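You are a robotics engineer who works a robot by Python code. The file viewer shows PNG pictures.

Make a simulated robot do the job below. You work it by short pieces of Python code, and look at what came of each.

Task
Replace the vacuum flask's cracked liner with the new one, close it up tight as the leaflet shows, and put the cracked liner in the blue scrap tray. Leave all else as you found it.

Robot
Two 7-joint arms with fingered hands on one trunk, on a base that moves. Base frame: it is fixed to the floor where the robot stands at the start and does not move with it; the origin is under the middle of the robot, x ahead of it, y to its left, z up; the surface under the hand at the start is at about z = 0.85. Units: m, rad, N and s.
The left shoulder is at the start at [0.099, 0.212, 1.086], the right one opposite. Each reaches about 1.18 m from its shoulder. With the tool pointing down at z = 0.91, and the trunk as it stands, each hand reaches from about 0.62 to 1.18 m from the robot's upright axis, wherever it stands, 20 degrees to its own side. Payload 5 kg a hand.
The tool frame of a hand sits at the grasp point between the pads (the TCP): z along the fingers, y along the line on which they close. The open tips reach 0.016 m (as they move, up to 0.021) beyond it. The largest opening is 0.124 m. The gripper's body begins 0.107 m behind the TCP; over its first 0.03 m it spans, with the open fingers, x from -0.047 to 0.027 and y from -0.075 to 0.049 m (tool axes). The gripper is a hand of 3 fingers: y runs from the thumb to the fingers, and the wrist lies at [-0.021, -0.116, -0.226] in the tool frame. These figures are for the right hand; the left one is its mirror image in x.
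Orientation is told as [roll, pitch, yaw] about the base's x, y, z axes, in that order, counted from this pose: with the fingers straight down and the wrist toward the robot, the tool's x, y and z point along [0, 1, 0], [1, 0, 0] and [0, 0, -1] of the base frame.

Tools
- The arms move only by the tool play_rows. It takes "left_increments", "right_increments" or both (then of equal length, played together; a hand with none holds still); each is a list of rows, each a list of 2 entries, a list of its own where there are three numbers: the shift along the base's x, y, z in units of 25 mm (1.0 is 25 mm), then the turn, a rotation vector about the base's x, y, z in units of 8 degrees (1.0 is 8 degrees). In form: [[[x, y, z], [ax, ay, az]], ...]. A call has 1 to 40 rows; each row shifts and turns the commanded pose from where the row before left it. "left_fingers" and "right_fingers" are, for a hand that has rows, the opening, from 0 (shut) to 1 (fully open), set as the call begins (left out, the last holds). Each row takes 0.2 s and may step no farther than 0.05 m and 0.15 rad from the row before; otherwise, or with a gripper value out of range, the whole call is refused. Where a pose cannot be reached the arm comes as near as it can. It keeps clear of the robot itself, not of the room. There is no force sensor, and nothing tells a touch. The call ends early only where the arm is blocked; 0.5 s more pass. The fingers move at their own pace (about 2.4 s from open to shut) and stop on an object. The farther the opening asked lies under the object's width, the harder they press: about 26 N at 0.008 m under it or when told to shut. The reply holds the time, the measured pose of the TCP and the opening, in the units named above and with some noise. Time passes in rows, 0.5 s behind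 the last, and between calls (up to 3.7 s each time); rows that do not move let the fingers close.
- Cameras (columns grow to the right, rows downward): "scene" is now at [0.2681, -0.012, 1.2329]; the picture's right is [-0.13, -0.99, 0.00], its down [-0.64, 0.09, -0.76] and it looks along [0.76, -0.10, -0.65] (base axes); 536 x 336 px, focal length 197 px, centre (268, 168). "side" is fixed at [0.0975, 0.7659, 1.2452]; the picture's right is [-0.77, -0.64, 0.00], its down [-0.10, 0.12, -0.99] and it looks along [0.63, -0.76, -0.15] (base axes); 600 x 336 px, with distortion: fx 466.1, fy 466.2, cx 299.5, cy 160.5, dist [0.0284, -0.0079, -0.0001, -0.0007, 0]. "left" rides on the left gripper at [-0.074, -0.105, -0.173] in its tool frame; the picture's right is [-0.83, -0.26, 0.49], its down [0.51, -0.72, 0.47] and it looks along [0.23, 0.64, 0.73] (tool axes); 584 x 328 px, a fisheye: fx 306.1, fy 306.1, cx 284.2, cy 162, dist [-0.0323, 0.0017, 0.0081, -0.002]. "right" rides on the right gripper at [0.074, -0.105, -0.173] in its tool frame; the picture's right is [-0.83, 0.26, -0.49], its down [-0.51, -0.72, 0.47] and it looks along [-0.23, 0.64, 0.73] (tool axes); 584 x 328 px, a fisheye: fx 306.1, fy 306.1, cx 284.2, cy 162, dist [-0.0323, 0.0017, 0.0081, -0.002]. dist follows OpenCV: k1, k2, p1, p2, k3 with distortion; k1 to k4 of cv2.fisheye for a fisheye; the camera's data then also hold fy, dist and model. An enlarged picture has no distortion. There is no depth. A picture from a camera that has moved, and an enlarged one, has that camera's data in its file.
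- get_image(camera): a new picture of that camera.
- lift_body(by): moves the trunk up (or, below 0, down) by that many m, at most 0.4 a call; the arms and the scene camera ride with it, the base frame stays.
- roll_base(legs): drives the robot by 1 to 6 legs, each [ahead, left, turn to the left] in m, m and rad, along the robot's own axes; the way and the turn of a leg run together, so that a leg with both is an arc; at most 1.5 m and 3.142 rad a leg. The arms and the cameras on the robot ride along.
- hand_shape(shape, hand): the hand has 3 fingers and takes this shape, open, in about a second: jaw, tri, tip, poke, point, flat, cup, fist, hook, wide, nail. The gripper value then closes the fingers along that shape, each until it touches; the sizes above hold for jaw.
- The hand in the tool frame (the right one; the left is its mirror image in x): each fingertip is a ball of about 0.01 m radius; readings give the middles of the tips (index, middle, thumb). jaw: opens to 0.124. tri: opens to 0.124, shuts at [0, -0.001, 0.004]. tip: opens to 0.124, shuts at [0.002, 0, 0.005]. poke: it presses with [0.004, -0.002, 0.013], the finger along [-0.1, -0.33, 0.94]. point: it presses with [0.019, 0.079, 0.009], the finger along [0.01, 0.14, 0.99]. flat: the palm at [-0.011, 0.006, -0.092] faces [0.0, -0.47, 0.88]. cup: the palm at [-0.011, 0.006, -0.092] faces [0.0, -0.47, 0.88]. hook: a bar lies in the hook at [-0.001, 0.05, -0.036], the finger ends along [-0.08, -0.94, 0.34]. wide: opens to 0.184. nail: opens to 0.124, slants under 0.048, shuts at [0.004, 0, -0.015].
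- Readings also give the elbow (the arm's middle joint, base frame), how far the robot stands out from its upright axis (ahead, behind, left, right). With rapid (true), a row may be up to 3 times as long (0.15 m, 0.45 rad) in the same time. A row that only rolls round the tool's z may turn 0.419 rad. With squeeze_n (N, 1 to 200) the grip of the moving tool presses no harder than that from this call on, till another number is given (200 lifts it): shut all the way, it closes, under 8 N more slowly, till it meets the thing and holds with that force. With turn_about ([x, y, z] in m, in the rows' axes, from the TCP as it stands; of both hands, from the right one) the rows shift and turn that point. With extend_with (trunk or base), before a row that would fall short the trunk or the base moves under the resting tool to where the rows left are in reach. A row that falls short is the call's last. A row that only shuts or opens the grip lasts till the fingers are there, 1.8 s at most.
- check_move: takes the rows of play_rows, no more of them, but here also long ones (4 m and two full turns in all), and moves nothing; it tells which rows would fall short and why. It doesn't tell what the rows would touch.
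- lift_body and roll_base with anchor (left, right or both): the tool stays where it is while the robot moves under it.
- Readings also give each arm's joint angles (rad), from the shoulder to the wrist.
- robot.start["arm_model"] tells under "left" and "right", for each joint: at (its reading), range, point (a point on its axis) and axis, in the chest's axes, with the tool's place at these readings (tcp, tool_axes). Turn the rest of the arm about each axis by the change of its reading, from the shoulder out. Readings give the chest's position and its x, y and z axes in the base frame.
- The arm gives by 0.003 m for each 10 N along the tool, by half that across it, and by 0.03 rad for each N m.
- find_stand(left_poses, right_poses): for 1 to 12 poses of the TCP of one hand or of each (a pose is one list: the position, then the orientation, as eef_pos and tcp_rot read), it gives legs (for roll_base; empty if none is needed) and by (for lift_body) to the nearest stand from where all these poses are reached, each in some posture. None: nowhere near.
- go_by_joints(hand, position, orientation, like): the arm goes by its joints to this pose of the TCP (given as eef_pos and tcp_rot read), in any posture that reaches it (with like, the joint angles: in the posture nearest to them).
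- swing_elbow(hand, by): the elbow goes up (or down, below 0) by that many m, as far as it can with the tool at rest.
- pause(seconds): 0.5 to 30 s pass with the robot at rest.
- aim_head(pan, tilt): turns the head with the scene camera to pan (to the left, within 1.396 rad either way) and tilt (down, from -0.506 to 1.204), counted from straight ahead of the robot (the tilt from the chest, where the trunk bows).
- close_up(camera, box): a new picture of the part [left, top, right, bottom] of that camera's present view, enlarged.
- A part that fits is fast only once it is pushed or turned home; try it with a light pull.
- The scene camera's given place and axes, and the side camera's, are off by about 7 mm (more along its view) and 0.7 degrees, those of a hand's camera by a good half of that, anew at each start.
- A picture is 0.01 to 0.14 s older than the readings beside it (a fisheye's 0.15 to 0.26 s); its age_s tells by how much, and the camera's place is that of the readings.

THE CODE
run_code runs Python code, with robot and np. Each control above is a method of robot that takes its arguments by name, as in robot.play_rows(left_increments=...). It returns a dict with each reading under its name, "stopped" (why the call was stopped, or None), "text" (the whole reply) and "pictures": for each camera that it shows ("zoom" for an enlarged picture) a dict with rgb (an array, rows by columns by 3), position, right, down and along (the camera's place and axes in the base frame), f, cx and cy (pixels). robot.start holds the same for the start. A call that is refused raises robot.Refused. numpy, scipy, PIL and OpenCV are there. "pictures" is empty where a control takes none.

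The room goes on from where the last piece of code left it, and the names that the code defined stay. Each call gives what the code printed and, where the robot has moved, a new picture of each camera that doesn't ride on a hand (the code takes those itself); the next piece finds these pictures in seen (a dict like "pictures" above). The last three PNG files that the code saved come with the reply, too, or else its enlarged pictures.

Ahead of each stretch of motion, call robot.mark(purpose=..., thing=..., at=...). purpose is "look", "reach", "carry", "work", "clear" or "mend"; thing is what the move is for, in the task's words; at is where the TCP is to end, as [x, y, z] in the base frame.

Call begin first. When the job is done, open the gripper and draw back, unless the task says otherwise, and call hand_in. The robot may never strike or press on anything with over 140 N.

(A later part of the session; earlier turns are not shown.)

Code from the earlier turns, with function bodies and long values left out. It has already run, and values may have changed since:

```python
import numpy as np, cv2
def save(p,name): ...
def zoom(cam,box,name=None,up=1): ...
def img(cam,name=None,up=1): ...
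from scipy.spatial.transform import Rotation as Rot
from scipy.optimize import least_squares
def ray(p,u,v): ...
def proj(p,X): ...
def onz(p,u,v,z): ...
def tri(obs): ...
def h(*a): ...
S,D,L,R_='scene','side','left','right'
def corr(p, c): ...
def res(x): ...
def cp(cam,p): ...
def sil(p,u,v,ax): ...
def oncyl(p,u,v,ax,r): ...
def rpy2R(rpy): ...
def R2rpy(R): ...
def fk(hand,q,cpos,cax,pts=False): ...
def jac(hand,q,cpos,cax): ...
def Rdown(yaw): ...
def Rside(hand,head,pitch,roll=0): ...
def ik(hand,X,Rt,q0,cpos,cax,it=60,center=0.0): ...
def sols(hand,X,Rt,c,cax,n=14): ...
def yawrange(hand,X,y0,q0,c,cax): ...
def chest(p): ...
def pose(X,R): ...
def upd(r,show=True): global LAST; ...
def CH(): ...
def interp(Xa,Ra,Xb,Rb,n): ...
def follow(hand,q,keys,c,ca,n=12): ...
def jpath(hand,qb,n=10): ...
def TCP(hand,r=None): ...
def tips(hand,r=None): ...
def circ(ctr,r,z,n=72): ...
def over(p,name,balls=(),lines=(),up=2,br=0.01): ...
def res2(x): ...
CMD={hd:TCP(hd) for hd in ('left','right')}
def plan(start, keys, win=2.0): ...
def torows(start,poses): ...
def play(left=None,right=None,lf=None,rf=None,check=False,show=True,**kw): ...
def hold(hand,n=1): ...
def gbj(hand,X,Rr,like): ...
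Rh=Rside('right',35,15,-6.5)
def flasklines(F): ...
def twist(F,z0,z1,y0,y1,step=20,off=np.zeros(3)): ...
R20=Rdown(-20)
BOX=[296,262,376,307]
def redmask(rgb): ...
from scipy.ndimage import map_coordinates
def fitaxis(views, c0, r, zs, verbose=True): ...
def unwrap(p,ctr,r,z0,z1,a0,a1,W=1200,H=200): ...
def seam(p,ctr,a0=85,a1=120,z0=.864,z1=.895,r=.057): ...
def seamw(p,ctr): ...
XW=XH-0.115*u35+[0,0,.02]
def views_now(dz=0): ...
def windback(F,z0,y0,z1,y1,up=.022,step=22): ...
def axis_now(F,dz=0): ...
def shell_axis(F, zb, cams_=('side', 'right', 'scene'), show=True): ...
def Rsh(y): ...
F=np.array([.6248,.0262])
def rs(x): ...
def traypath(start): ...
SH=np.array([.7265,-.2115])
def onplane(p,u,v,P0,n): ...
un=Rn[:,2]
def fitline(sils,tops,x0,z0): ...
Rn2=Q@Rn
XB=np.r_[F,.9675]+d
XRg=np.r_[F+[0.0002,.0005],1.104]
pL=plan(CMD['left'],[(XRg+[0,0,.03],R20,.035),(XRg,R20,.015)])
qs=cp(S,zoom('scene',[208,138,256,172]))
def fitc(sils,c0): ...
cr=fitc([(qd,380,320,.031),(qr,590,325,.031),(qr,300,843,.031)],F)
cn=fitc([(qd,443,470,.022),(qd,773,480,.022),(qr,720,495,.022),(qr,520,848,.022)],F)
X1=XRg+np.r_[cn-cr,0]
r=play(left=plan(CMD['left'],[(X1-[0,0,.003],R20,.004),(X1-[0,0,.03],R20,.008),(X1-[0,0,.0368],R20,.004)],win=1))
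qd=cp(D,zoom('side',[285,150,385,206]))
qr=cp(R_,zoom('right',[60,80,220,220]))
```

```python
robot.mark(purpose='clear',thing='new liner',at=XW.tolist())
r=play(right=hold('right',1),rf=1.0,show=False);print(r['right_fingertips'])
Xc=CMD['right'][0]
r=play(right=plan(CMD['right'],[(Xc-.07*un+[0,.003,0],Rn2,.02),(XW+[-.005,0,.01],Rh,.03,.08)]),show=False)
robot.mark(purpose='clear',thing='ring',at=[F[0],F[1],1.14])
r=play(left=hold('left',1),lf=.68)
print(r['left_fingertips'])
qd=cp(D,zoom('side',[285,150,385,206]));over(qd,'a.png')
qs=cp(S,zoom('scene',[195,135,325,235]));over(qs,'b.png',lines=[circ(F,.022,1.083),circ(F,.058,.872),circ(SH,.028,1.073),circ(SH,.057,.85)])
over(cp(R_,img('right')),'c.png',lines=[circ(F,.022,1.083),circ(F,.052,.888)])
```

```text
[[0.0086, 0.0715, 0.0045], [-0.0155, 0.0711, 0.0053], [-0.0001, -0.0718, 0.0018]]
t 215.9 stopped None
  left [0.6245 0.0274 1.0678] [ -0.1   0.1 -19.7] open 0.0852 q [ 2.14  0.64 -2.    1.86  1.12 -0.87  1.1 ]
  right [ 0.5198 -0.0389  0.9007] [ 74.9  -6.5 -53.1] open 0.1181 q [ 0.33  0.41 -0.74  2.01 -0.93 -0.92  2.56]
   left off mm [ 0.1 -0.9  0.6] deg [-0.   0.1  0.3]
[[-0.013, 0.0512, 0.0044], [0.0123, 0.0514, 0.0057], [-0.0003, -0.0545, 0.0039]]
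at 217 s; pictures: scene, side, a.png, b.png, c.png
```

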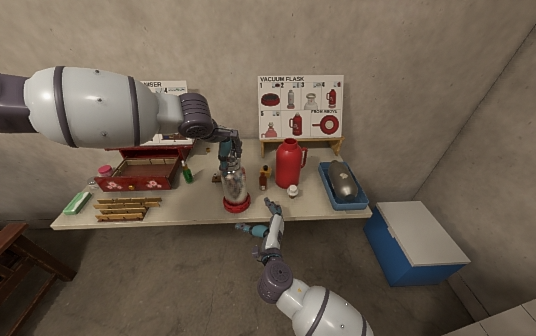

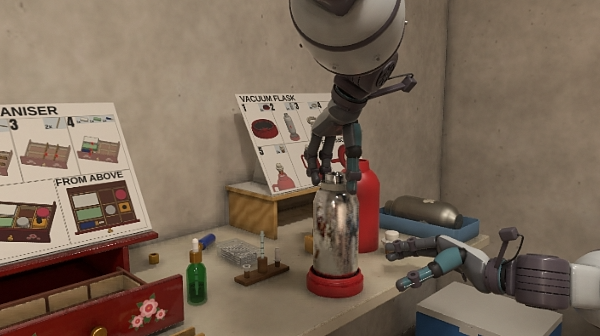

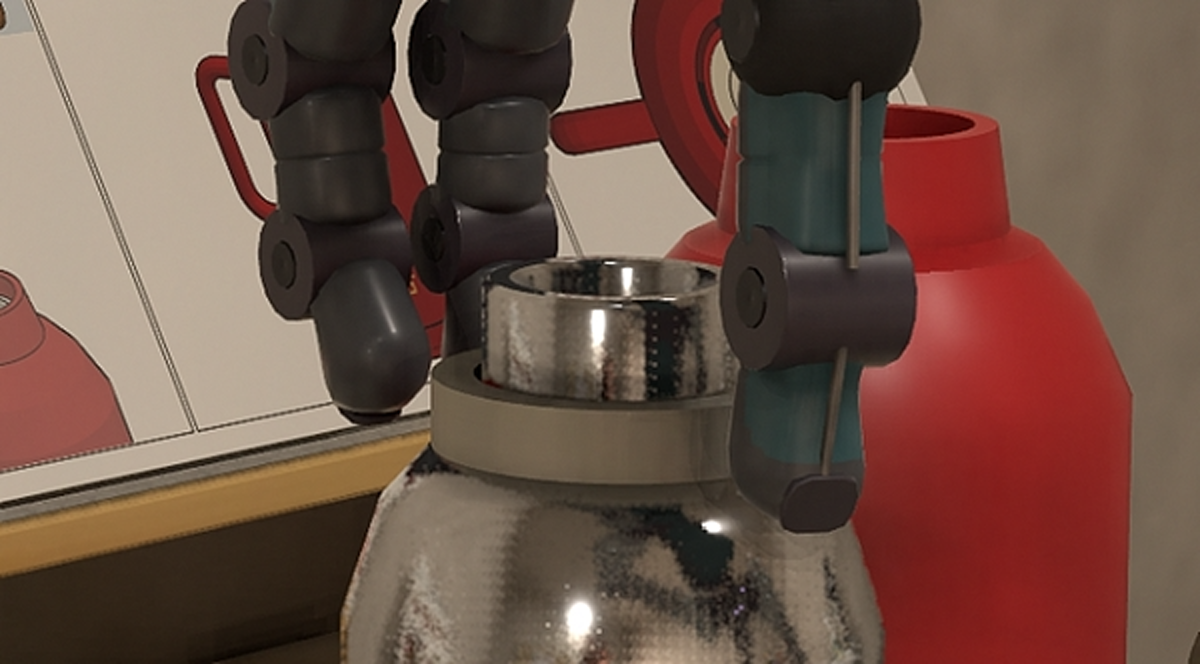

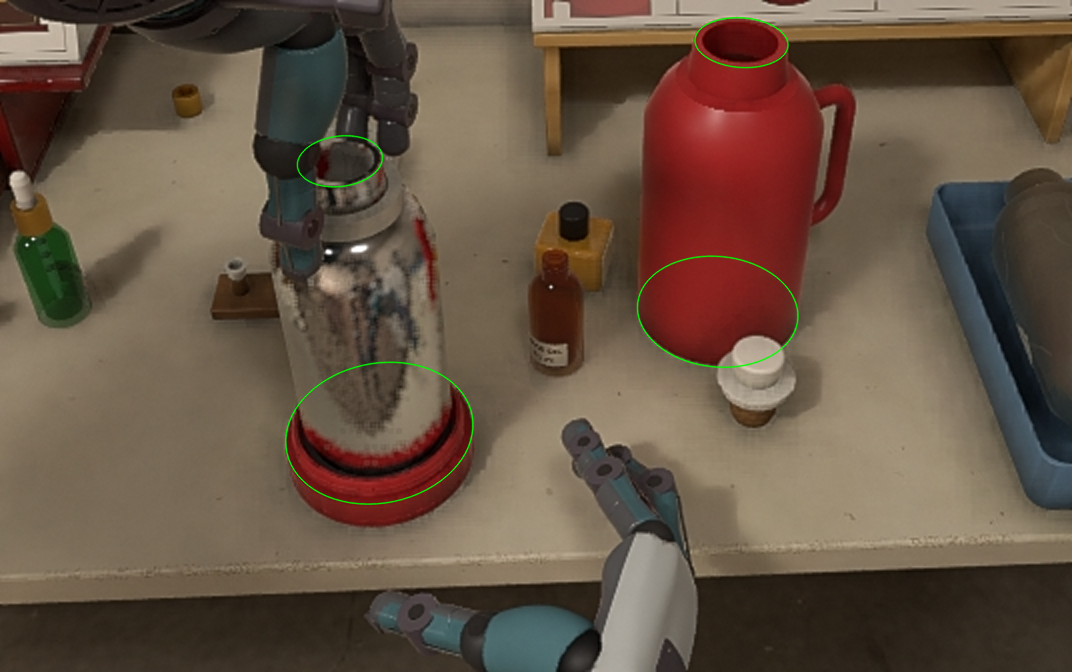

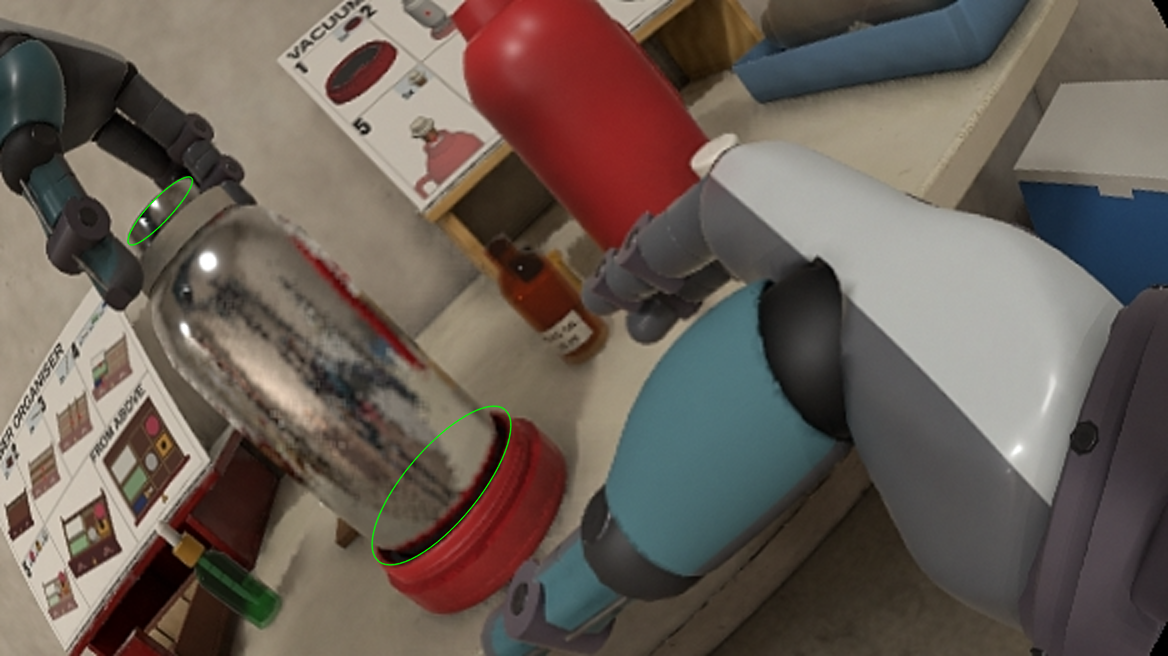

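```python
SH=np.array([.7275,-.212])
robot.mark(purpose='reach',thing="vacuum flask's shell",at=[SH[0],SH[1],1.012])
r=play(left=plan(CMD['left'],[(np.r_[CMD['left'][0][:2],1.135],R20,.022),(np.r_[SH,1.135],R20,.04),(np.r_[SH,1.075],R20,.025)]),lf=1.0)
print(r['left_fingertips'])
pl=cp(L,img('left'));over(pl,'a.png',lines=[circ(SH,.028,1.073),circ(SH,.0565,1.016),circ(SH,.0565,.85)])
qd=cp(D,zoom('side',[315,140,405,260]));over(qd,'b.png',lines=[circ(SH,.028,1.073),circ(SH,.0565,1.016),circ(SH,.0565,.85)])
qs=cp(S,zoom('scene',[250,120,330,200]));over(qs,'c.png',lines=[circ(SH,.028,1.073),circ(SH,.0565,1.016),circ(SH,.0565,.85)])
```

```text
t 220.6 stopped None
  left [ 0.7255 -0.2118  1.0767] [ -0.1   0.1 -19.7] open 0.115 q [ 2.06  0.11 -1.92  1.28  1.3  -0.89  1.02]
  right [ 0.5203 -0.0387  0.9009] [ 74.9  -6.5 -53.1] open 0.1181 q [ 0.34  0.41 -0.74  2.02 -0.93 -0.92  2.56]
   left off mm [-2.   0.2  1.7] deg [-0.   0.1  0.3]
[[-0.0127, 0.0704, 0.0038], [0.0119, 0.0719, 0.0054], [0.0003, -0.0722, 0.0018]]
at 222 s; pictures: scene, side, a.png, b.png, c.png
```

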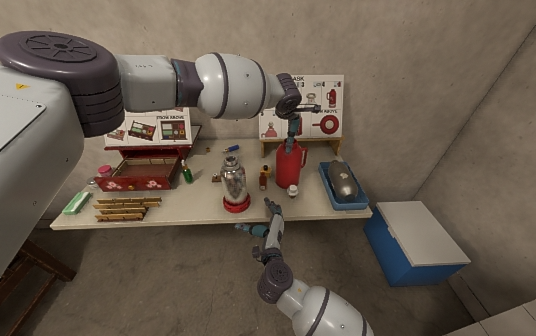

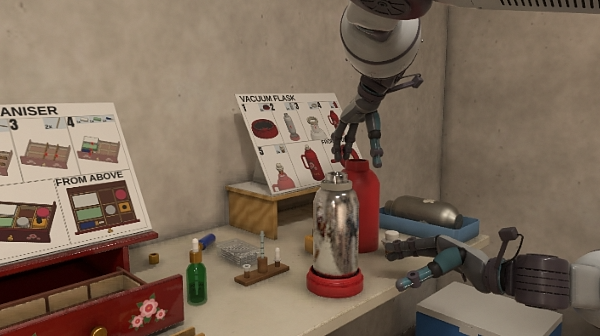

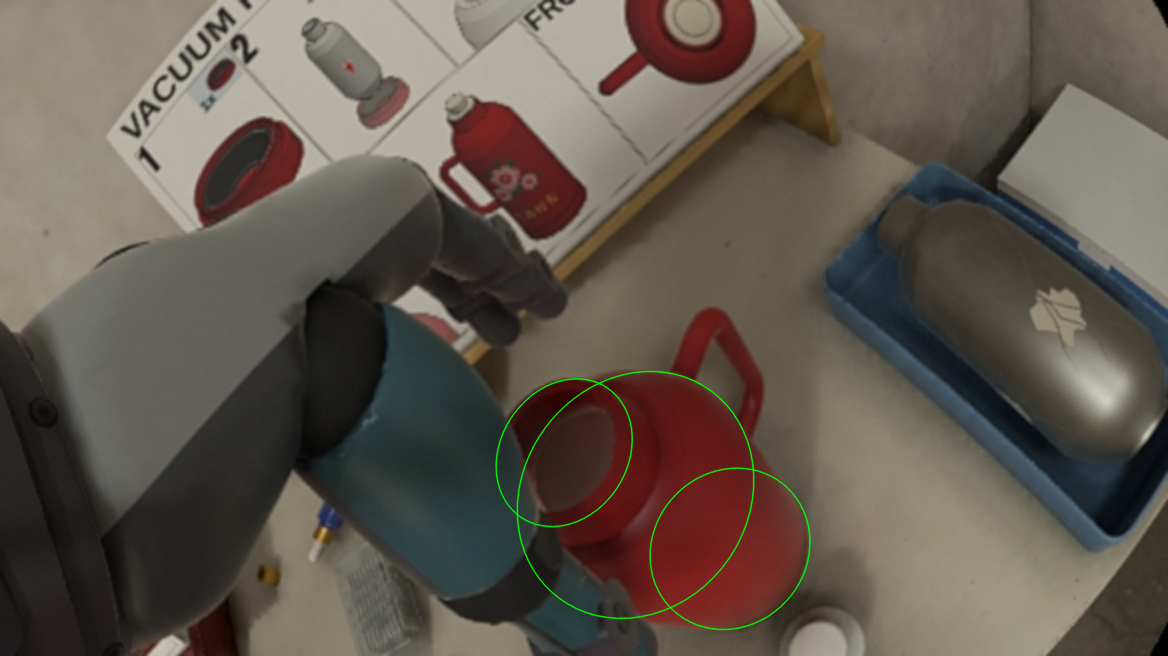

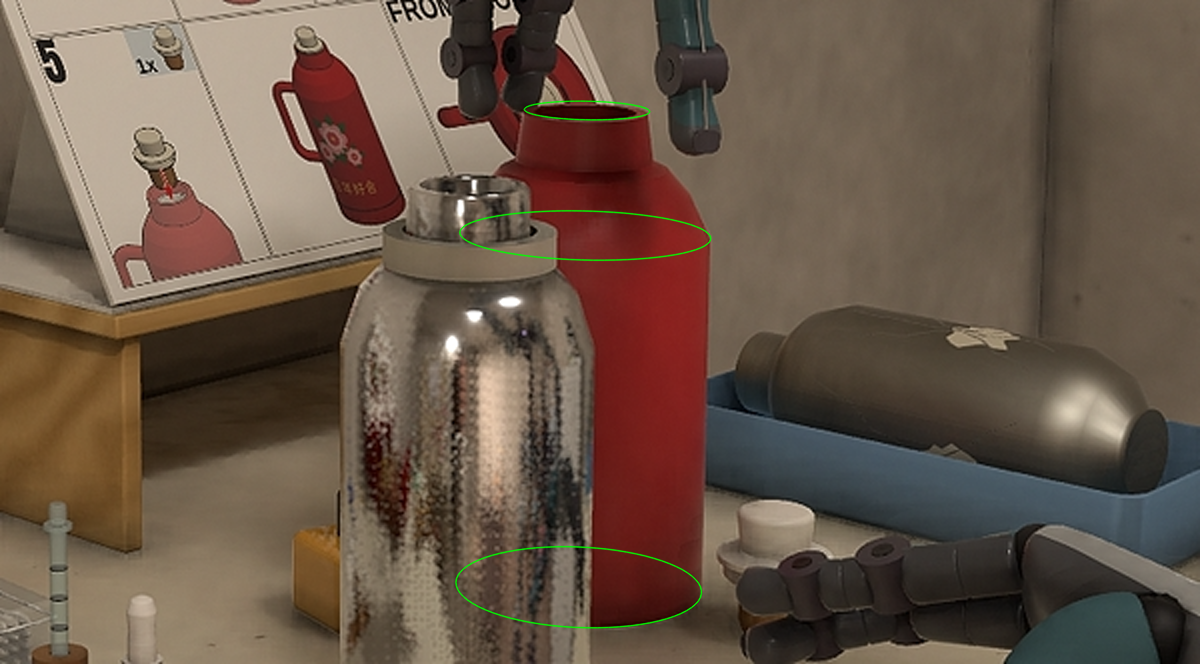

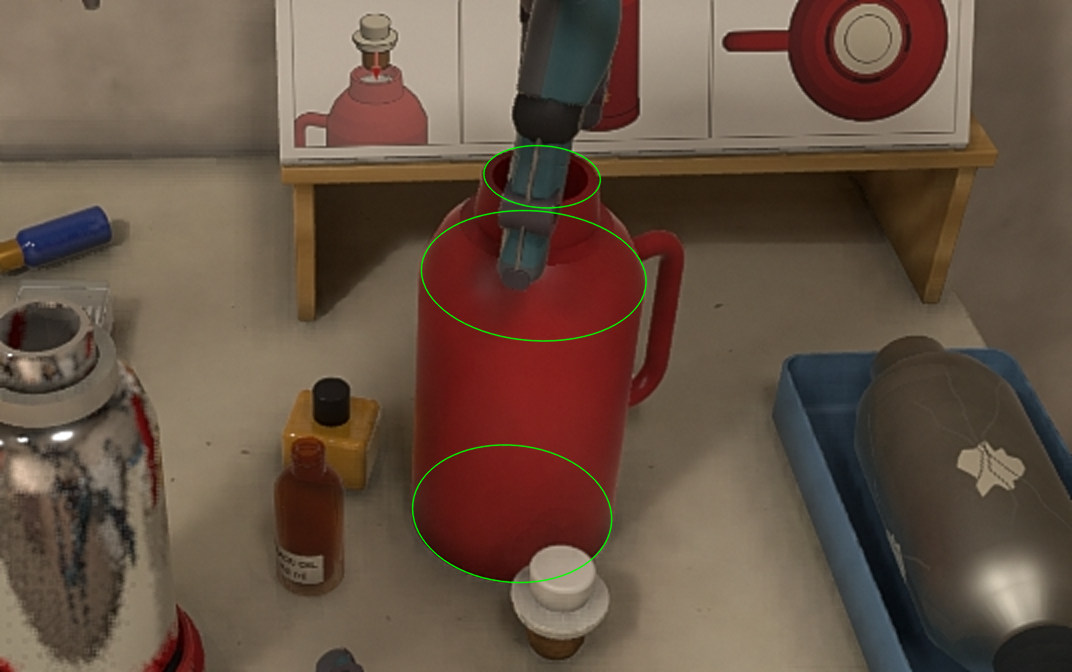

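```python
XS=np.r_[SH+[.001,0],1.0105]
r=play(left=plan(CMD['left'],[(XS,R20,.014)],win=1.5),show=False)
r=play(left=hold('left',1),lf=0.0,squeeze_n=200);print(r['left_fingertips'])
robot.mark(purpose='carry',thing="vacuum flask's shell",at=[F[0],F[1],1.042])
r=play(left=plan(CMD['left'],[(XS+[0,0,.03],R20,.012),(XS+[-.005,.01,.2],R20,.035),(np.r_[.70,-.13,1.275],Rdown(-12),.035),(np.r_[F,1.275],Rdown(0),.03)]))
print(r['left_fingertips'])
qd=cp(D,zoom('side',[260,30,420,200]));over(qd,'a.png')
qs=cp(S,zoom('scene',[180,75,280,180]));over(qs,'b.png')
qr=cp(R_,img('right'));over(qr,'c.png')
```

```text
t 226.8 stopped None
  left [ 0.7282 -0.2111  1.0111] [ -0.1   0.1 -19.8] open 0.1088 q [ 1.97  0.09 -1.96  1.25  1.22 -0.84  1.06]
  right [ 0.5203 -0.0388  0.9006] [ 74.9  -6.5 -53.1] open 0.1181 q [ 0.33  0.41 -0.74  2.01 -0.93 -0.92  2.56]
   left off mm [-0.3  0.9  0.6] deg [-0.   0.1  0.2]
[[-0.0122, 0.0643, 0.0053], [0.0118, 0.064, 0.0048], [-0.0007, -0.0627, 0.0044]]
t 231.2 stopped None
  left [0.6251 0.0264 1.2766] [ 0.2 -0.1  0.3] open 0.1062 q [ 2.41  0.58 -1.9   1.81  1.38 -1.23  1.27]
  right [ 0.5202 -0.0392  0.9008] [ 75.   -6.5 -53.1] open 0.1181 q [ 0.33  0.41 -0.74  2.01 -0.93 -0.92  2.57]
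   left off mm [0.3 0.2 1.6] deg [ 0.2 -0.1  0.3]
[[-0.0129, 0.0631, 0.0056], [0.0129, 0.0636, 0.0048], [-0.0006, -0.0608, 0.0039]]
at 233 s; pictures: scene, side, a.png, b.png, c.png
```

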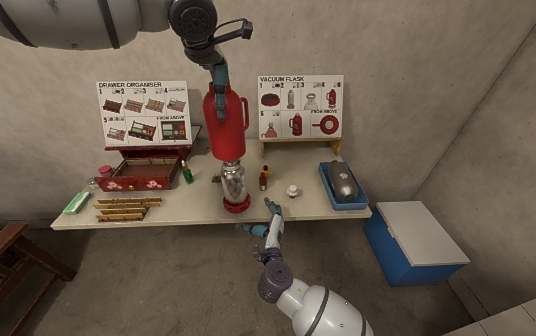

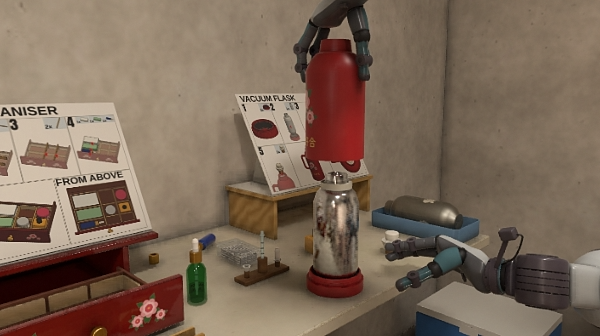

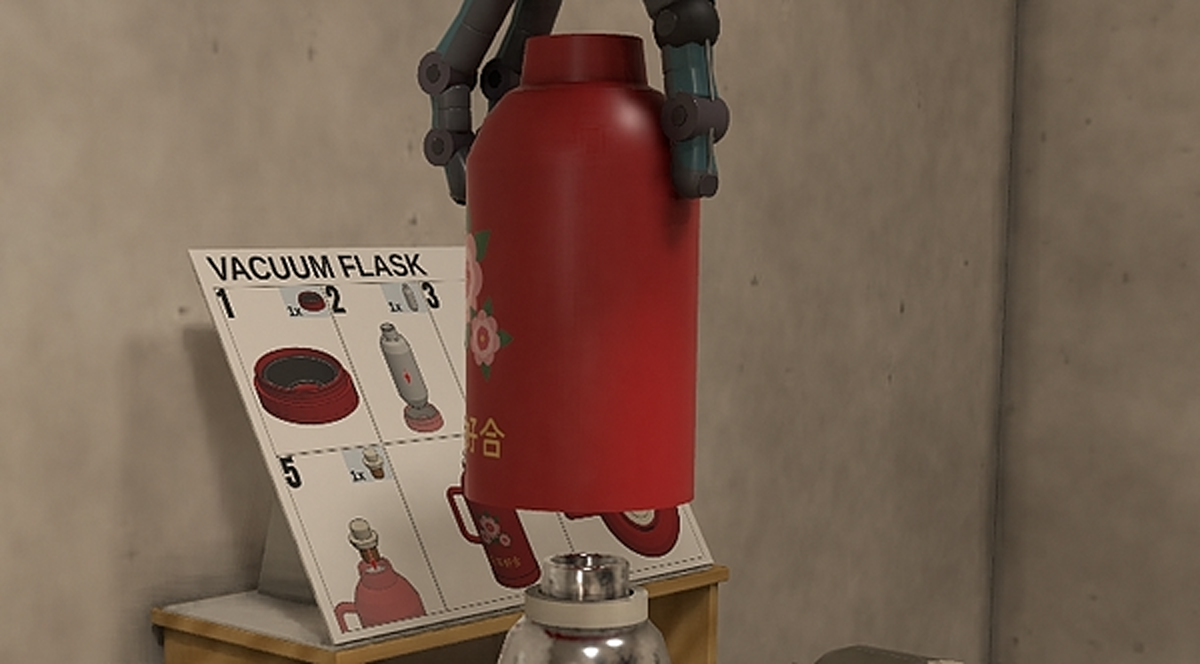

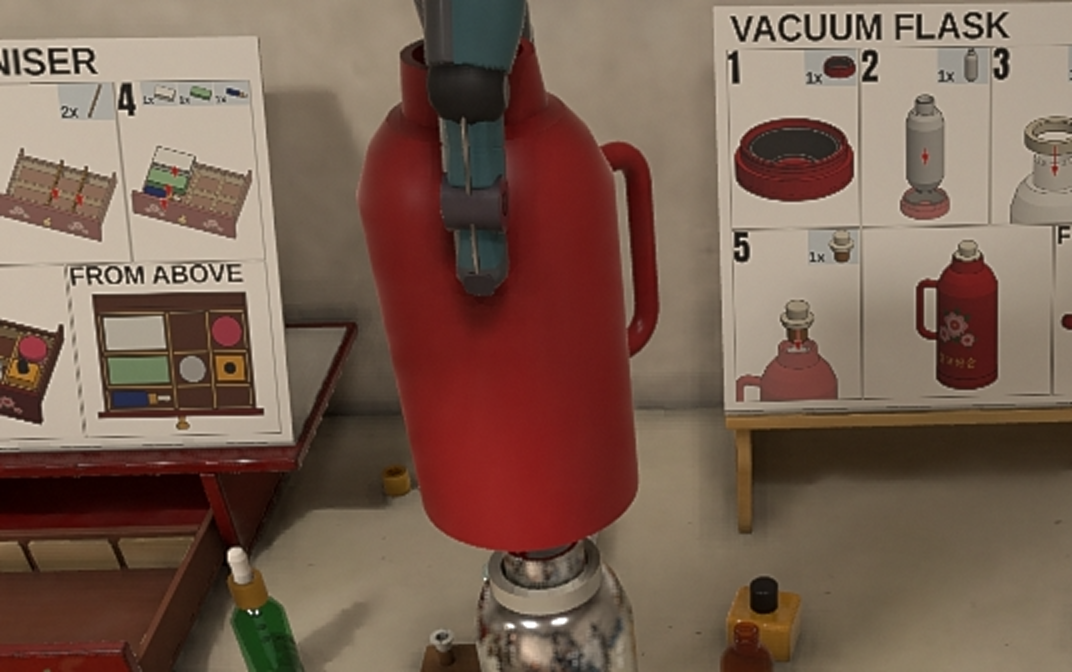

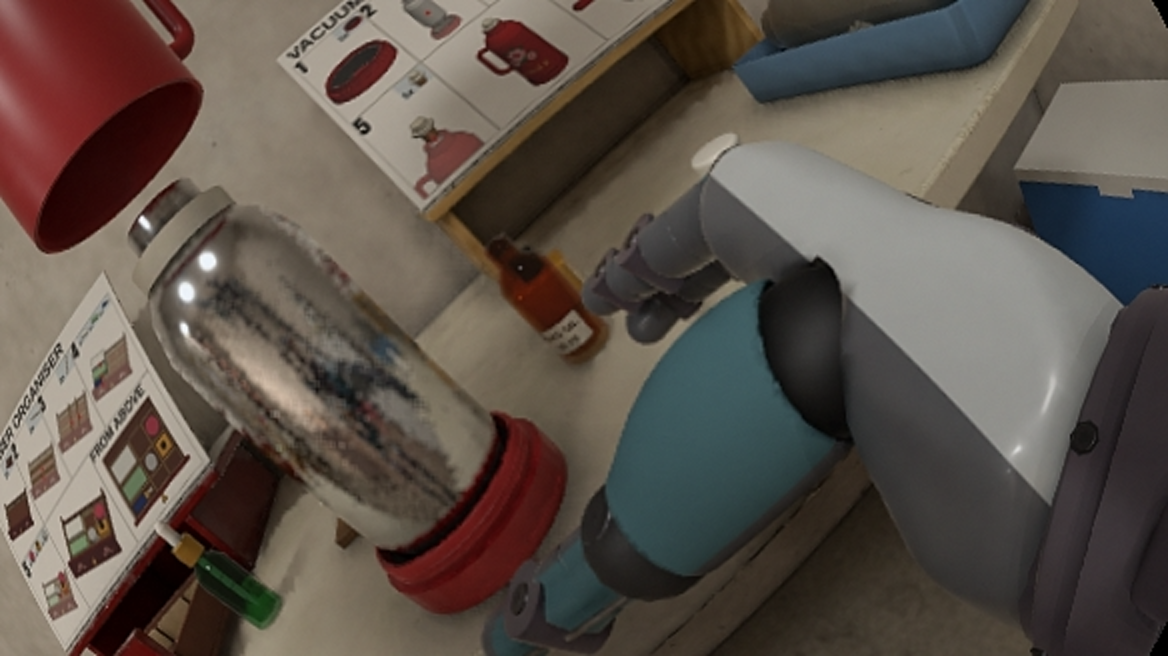

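```python
def edgefit(p,P0,a,r,zs,sides=(1,-1)):
    # outline points of a red cylinder, found automatically
    M=redmask(p['rgb']);out=[]
    for z in zs:
        c=np.array(P0[:2])+np.array(a)*(z-P0[2]); d=c-p['position'][:2]; Ld=np.linalg.norm(d); d/=Ld; n=np.array([-d[1],d[0]]);al=np.arcsin(r/Ld)
        for sg in sides:
            nn=sg*n*np.cos(al)-d*np.sin(al);t=np.linspace(-.010,.010,161);X=np.c_[c+np.outer(r+t,nn),np.full(len(t),z)]
            uv=proj(p,X);H,W=M.shape
            if uv.min()<1 or uv[:,0].max()>W-1 or uv[:,1].max()>H-1: continue
            v=map_coordinates(M,[uv[:,1]-.5,uv[:,0]-.5],order=1);hi,lo=np.median(v[:25]),np.median(v[-25:])
            if hi>.38 and hi-lo>.25:
                k=np.where(v>(hi+lo)/2)[0].max()
                if k<150 and v[max(0,k-20):k-6].min()>.33: out.append((p,uv[k,0]*2,uv[k,1]*2))
    return out
def shellfit(views,P0,a,zs):
    P0=np.array(P0,float);a=np.array(a,float)
    for it in range(2):
        E=[(i,)+e for i,p in enumerate(views) for e in edgefit(p,P0,a,.0562,zs)]
        RY=[(i,)+ray(p,u/2,v/2) for i,p,u,v in E]
        def f(x):
            A=np.array([x[2],x[3],1.]);A/=np.linalg.norm(A);Pp=np.array([x[0],x[1],P0[2]]);r=[]
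            for i,o,d in RY:
                n=np.cross(A,d);n/=np.linalg.norm(n);r.append(abs((Pp-o)@n)-.0562-x[4+i])
            return np.r_[np.array(r)*1000,x[4:]*1000]
        s=least_squares(f,np.r_[P0[:2],a,np.zeros(len(views))],loss='soft_l1',f_scale=.3);P0[:2]=s.x[:2];a=s.x[2:4]
    print('rim centre',P0,'tilt deg',np.degrees(a),'n',[sum(e[0]==i for e in E) for i in range(len(views))],'dr',s.x[4:]*1000,'med res',np.median(np.abs(s.fun)).round(2))
    return P0,a
P0,a=shellfit([qd,qs],np.r_[F,1.115],[0,0],np.linspace(1.122,1.27,24))
print(sil(qd,*h(464,497),P0[:2]),sil(qd,*h(694,497),P0[:2]))
cn=fitc([(qd,541,580,.022),(qd,628,580,.022),(qs,503,575,.022),(qs,584,560,.022)],F)
qb=cp(D,zoom('side',[296,255,376,300]));over(qb,'a.png',lines=[circ(F,.058,.872),circ(F,.0525,.888)])
qb2=cp(S,zoom('scene',[210,180,264,216]));over(qb2,'b.png',lines=[circ(F,.058,.872),circ(F,.0525,.888),circ(F,.057,.851)])
```

```text
rim centre [0.6222 0.0273 1.115 ] tilt deg [ 0.1328 -0.2384] n [25, 32] dr [-2.9859 -0.6738] med res 0.08
(-0.0605, 1.1164) (0.0536, 1.1175)
[0.6222 0.0272] resid [-0.2 -0.3  0.6  0.6]
at 235 s; pictures: a.png, b.png
```

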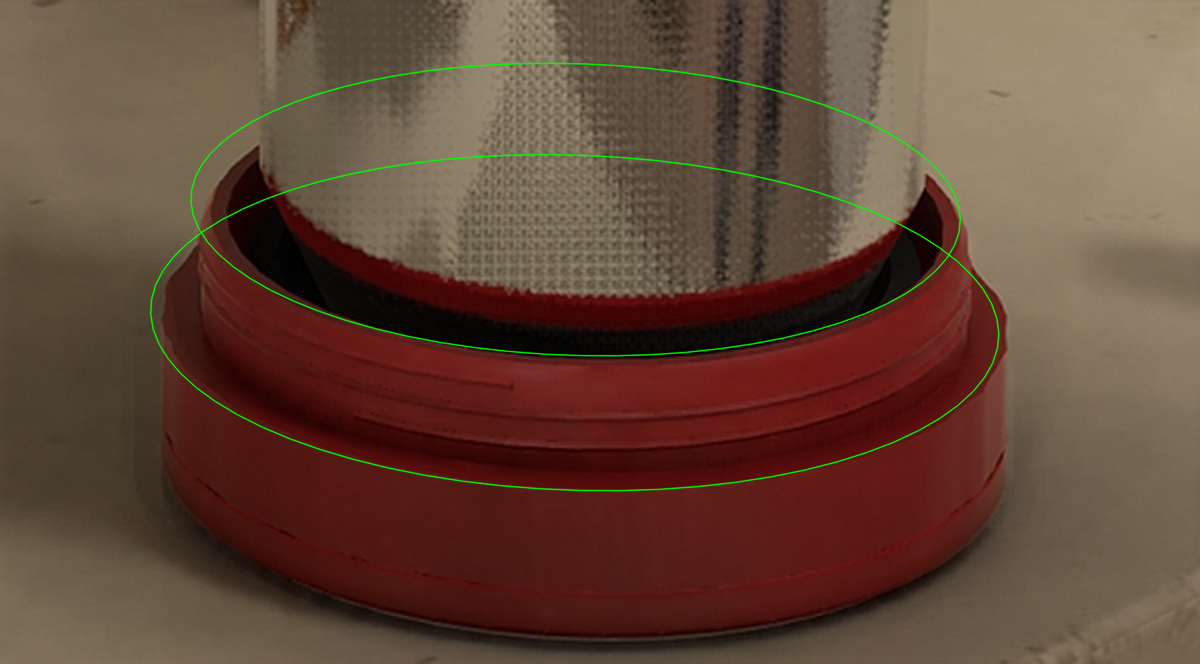

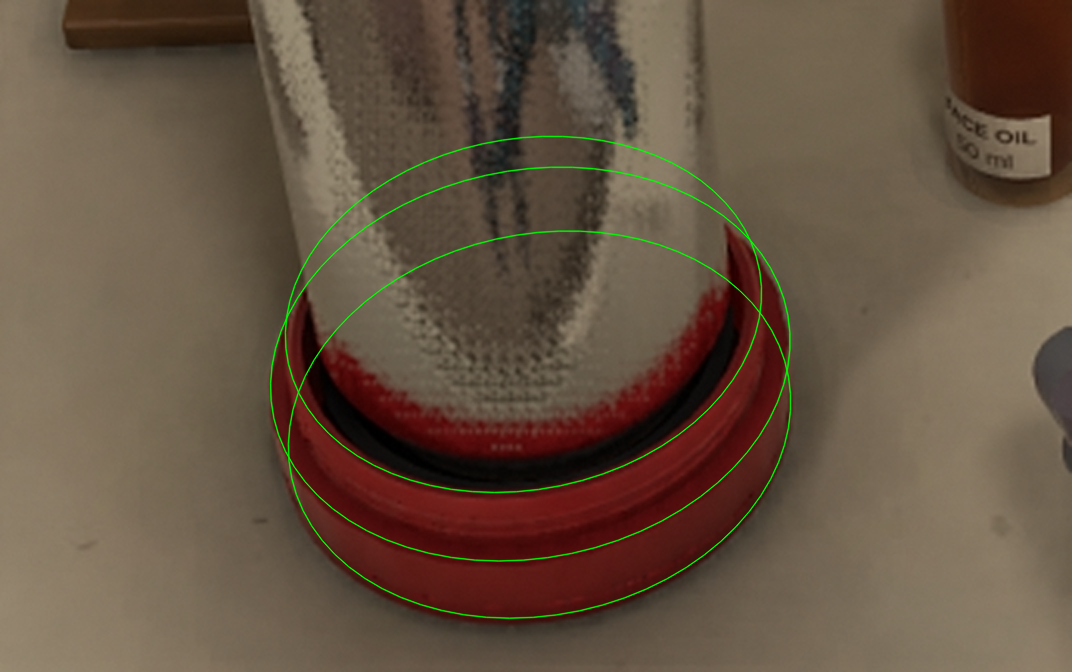

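```python
x=fitline([(qd,467,195,.057),(qd,464,490,.057),(qd,700,230,.057),(qd,694,490,.057),(qs,359,215,.057),(qs,421,495,.057),(qs,617,215,.057),(qs,638,470,.057)],[],[.626,.027,0,0,.1],1.117);print(x,np.degrees(x[2:4]))
F=np.array([.6233,.0262])
Q=Rot.from_rotvec([x[3],-x[2],0]).as_matrix()
Xc,Rcur=CMD['left']
dT=(Q@Rcur).T@(Q@(np.r_[x[:2],1.117]-Xc))   # rim centre in the tool frame
Rc=Rdown(0).T@Q@Rcur; print(dT)
def shp(zrim,yaw,c=None):
    c=F if c is None else c; Rr=Rdown(yaw)@Rc; return (np.r_[c,zrim]-Rr@dT,Rr)
p=plan(CMD['left'],[shp(1.10,3)+(.012,),shp(1.03,12)+(.016,),shp(.97,55)+(.018,),shp(.915,100)+(.018,),shp(.896,100)+(.008,)])
r=play(left=p,check=True)
if 'every row is in reach' in r['text']:
    r=play(left=p)
    qb=cp(D,zoom('side',[296,250,376,295]));over(qb,'a.png')
    qs=cp(S,zoom('scene',[195,135,275,220]));over(qs,'b.png')
    qr=cp(R_,zoom('right',[160,170,300,320]));over(qr,'c.png')
```

```text
resid [-0.3  0.2 -0.3  0.2 -0.1 -0.1 -0.1 -0.1  0. ]
[ 0.6264  0.0275 -0.007  -0.0005  0.1   ] [-0.4036 -0.0302]
[0.0013 0.0016 0.158 ]
23 rows: every row is in reach
left fingertips at the last pose, as now bent (base frame): [[0.626, 0.09, 1.048], [0.602, 0.086, 1.048], [0.635, -0.035, 1.05]]
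t 242.2 stopped None
  left [0.6263 0.0254 1.0542] [  0.1   0.5 100.2] open 0.1056 q [ 2.1   0.2  -2.03  1.37  1.69 -1.83  2.82]
  right [ 0.5222 -0.0395  0.9016] [ 74.9  -6.5 -53.1] open 0.1181 q [ 0.34  0.41 -0.74  2.02 -0.93 -0.92  2.56]
   left off mm [ 1.8 -0.5  0.2] deg [-0.1  0.1  0.2]
at 244 s; pictures: scene, side, a.png, b.png, c.png
```

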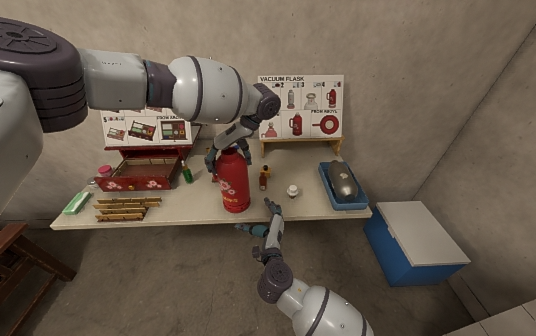

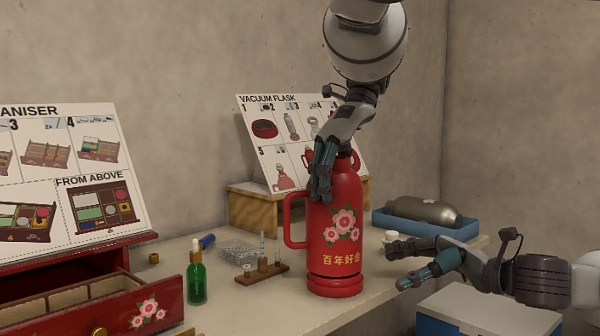

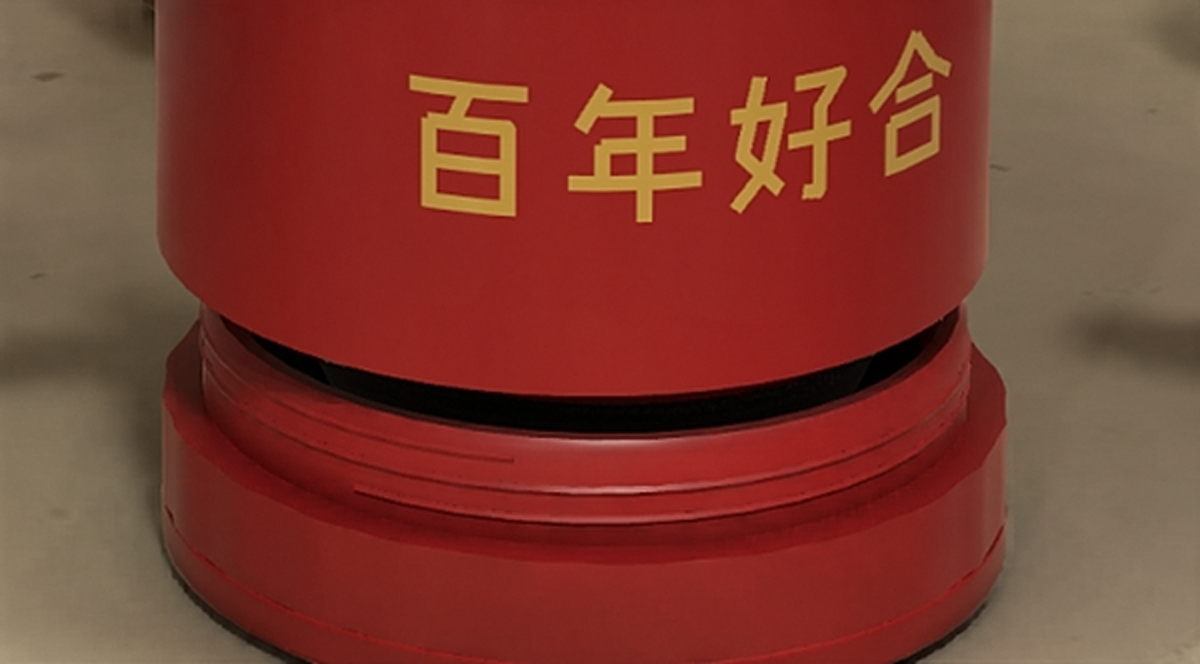

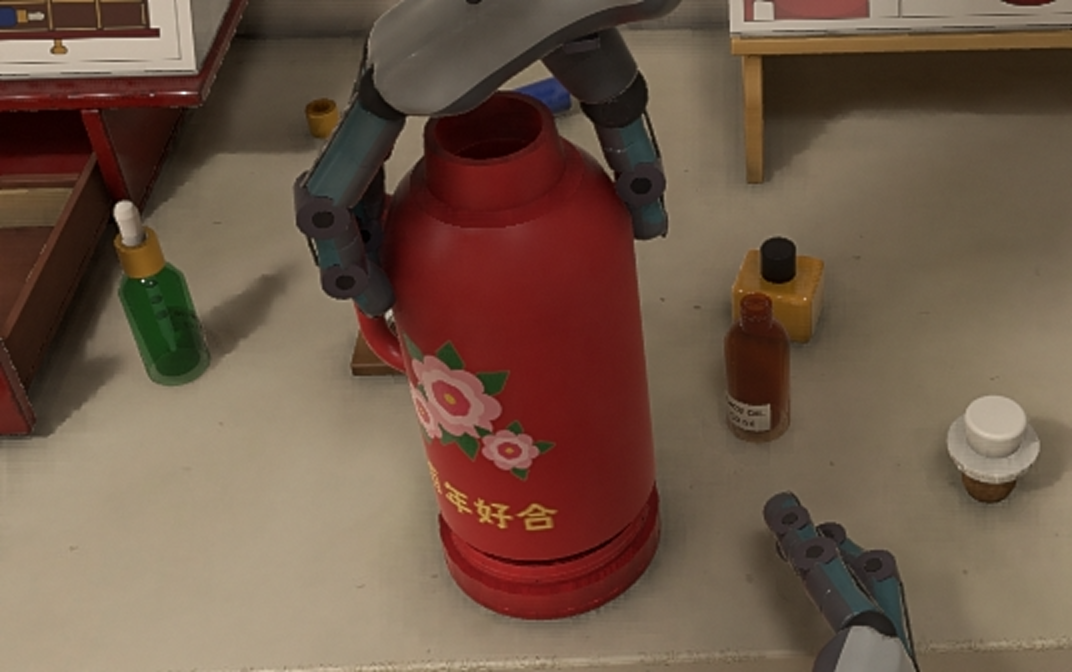

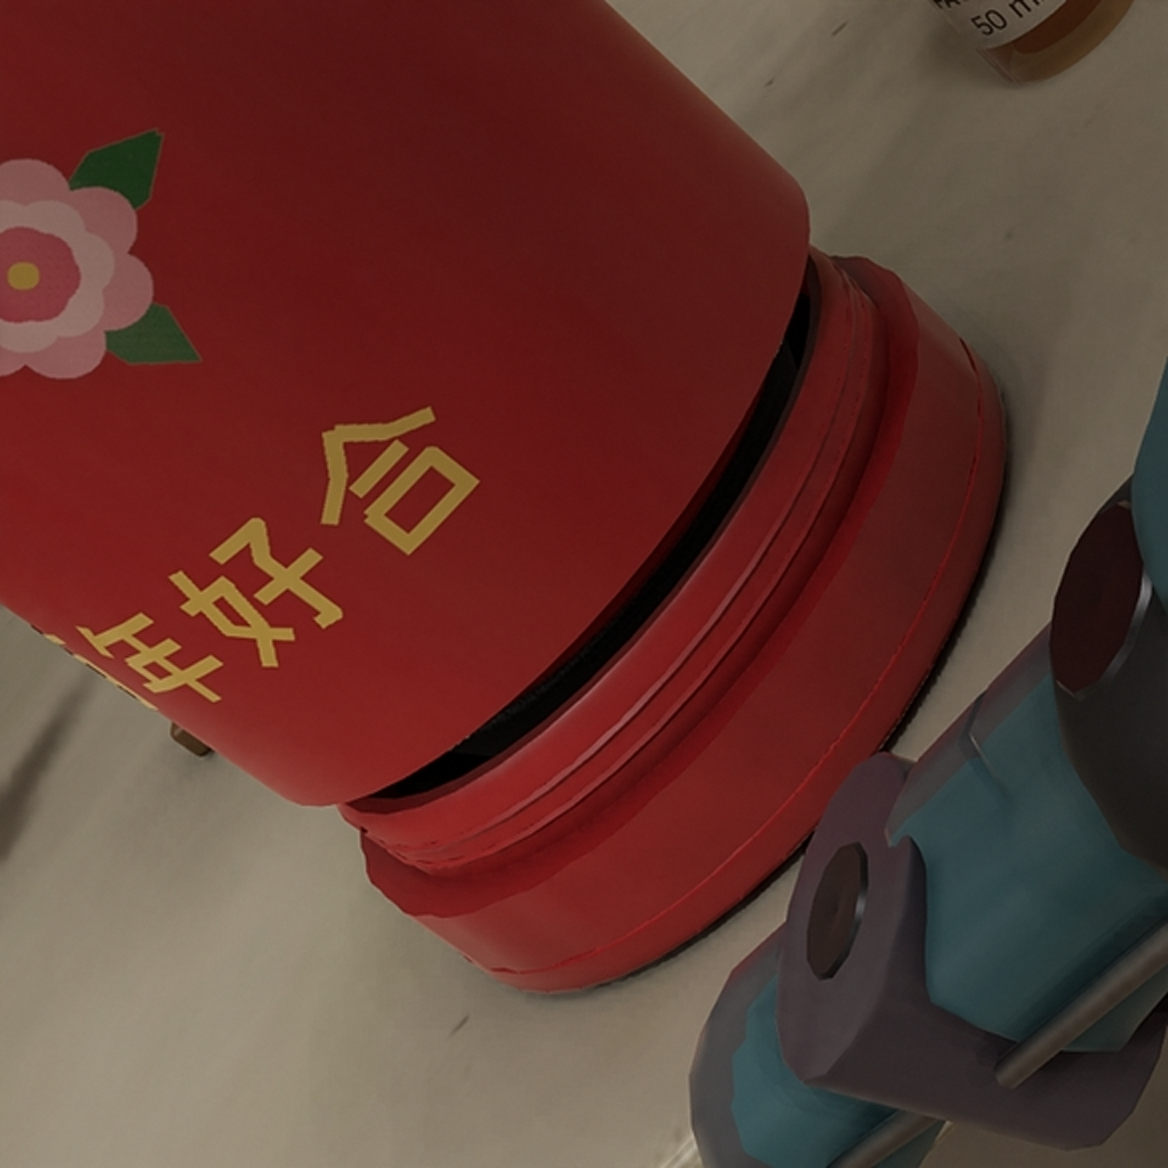

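```python
cs=fitc([(qb,157,230,.0568),(qb,989,245,.0568),(qr,795,182,.0568),(qr,280,793,.0568)],F)
cb=fitc([(qb,162,450,.0578),(qb,1007,470,.0578),(qr,940,314,.0578),(qr,440,938,.0578)],F)
print((cb-cs)*1000)
x=fitline([(qb,157,230,.0568),(qb,989,245,.0568),(qb,157,10,.0568),(qb,994,10,.0568),(qr,795,182,.0568),(qr,280,793,.0568),(qr,612,5,.0568),(qr,5,608,.0568)],[],[.626,.027,0,0,.1],.896);print(x,np.degrees(x[2:4]))
```

```text
[0.6266 0.0248] resid [ 0.   0.2 -0.6 -0.5]
[0.6237 0.0254] resid [ 0.1  0.2 -0.1 -0.1]
[-2.9009  0.6106]
resid [ 0.   0.2  0.1  0.1 -0.6 -0.6 -0.1 -0.1  0. ]
[ 0.6265  0.0248 -0.0103  0.0099  0.1   ] [-0.5927  0.5695]
at 244 s; pictures: none, as the robot has not moved
```

```python
Xc,Rcur=CMD['left']; X1=Xc+np.r_[cb-cs,0]
r=play(left=[(X1-[0,0,dz],Rcur) for dz in (.001,.003,.007,.011,.0145,.0165)])
g=cp(D,zoom('side',BOX));over(g,'a.png')
qr=cp(R_,zoom('right',[160,170,300,320]));over(qr,'c.png')
```

```text
t 247.3 stopped None
  left [0.6207 0.0257 1.0408] [ -0.2  -0.1 100.2] open 0.1064 q [ 2.08  0.2  -2.04  1.38  1.68 -1.82  2.84]
  right [ 0.5204 -0.0401  0.9003] [ 74.9  -6.5 -53.1] open 0.1181 q [ 0.34  0.41 -0.74  2.01 -0.93 -0.92  2.56]
   left off mm [-0.9 -0.8  3.3] deg [ 0.5 -0.1  0.2]
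at 248 s; pictures: scene, side, a.png, c.png
```

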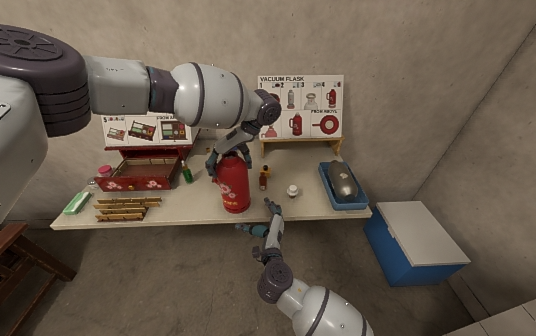

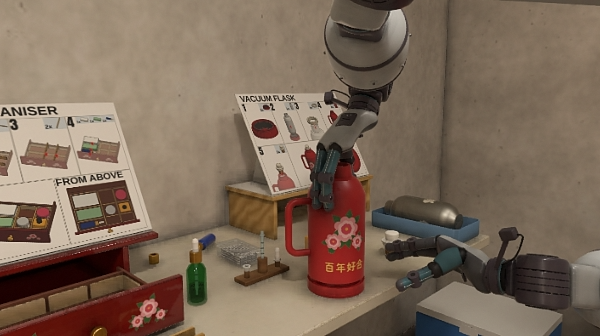

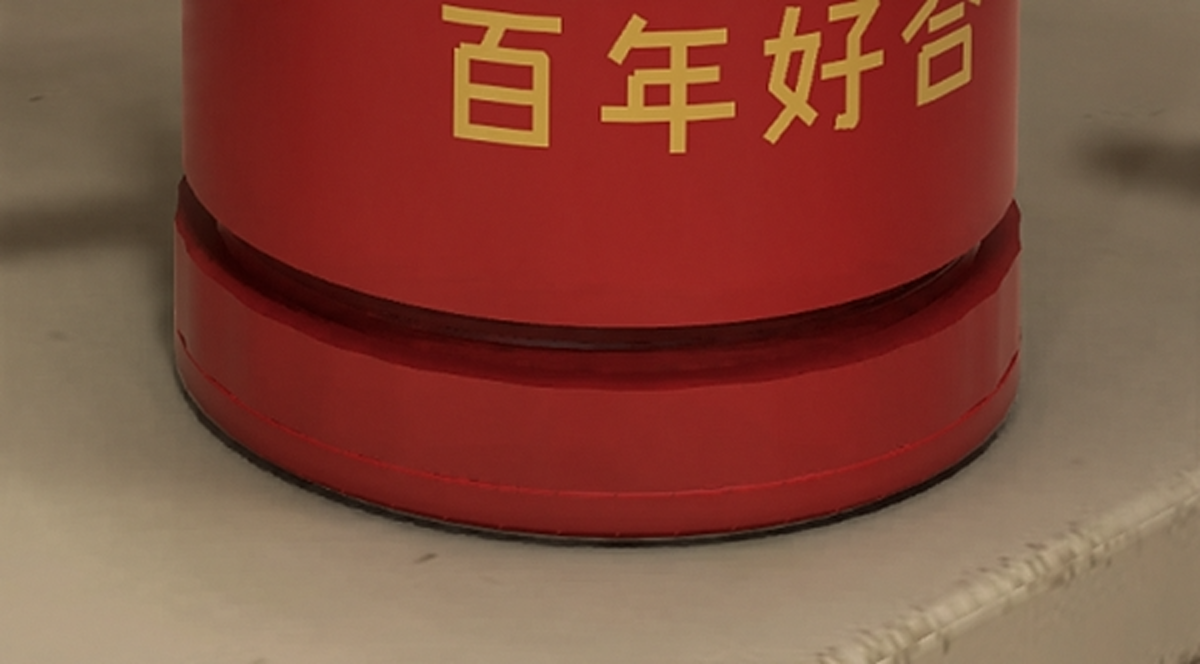

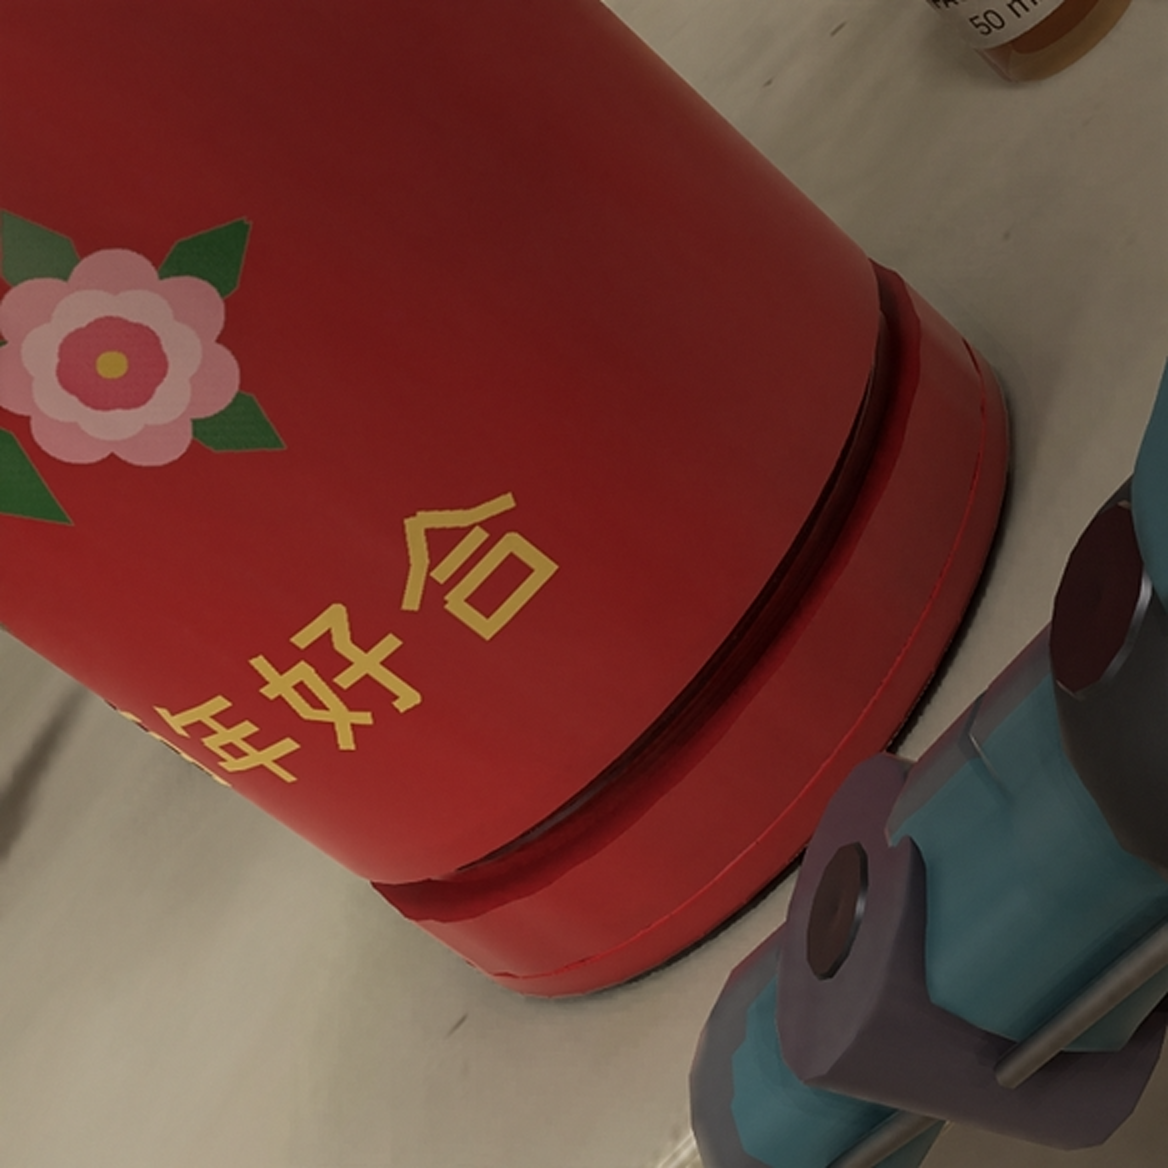

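```python
F=axis_now(np.array([.6222,.0245]),.005)
def spin(start,F,ang,dz,step=20):
    X0,Rr=start; n=int(np.ceil(abs(ang)/step))+1; t=np.linspace(0,1,n+1)[1:]; a=1.0/n
    s_=np.where(t<a,t*t/(2*a),np.where(t>1-a,1-a-(1-t)**2/(2*a),t-a/2))/(1-a); C=np.r_[F,0]
    return [(C+Rot.from_euler('z',ang*k,degrees=True).apply(X0-C)+[0,0,dz*k],Rot.from_euler('z',ang*k,degrees=True).as_matrix()@Rr) for k in s_]
robot.mark(purpose='work',thing="vacuum flask's shell",at=[F[0],F[1],1.035])
r=play(left=spin(CMD['left'],F,-270,-.002,step=18))
g=cp(D,zoom('side',BOX));over(g,'a.png')
over(cp(S,zoom('scene',[185,135,295,225])),'b.png')
```

```text
axis [0.6204 0.0255] edge residuals mm [np.float64(0.3), np.float64(0.4), np.float64(-0.6), np.float64(-0.7)]
t 254.1 stopped None
  left [0.6193 0.0252 1.0386] [   0.3   -0.2 -169.9] open 0.1063 q [ 1.86  0.29 -1.71  1.05  2.16 -1.83 -2.18]
  right [ 0.5204 -0.0397  0.9014] [ 75.   -6.5 -53.1] open 0.1181 q [ 0.34  0.41 -0.74  2.02 -0.92 -0.92  2.56]
   left off mm [-0.1 -1.5  3.1] deg [-0.4  0.5  0.1]
at 255 s; pictures: scene, side, a.png, b.png
```

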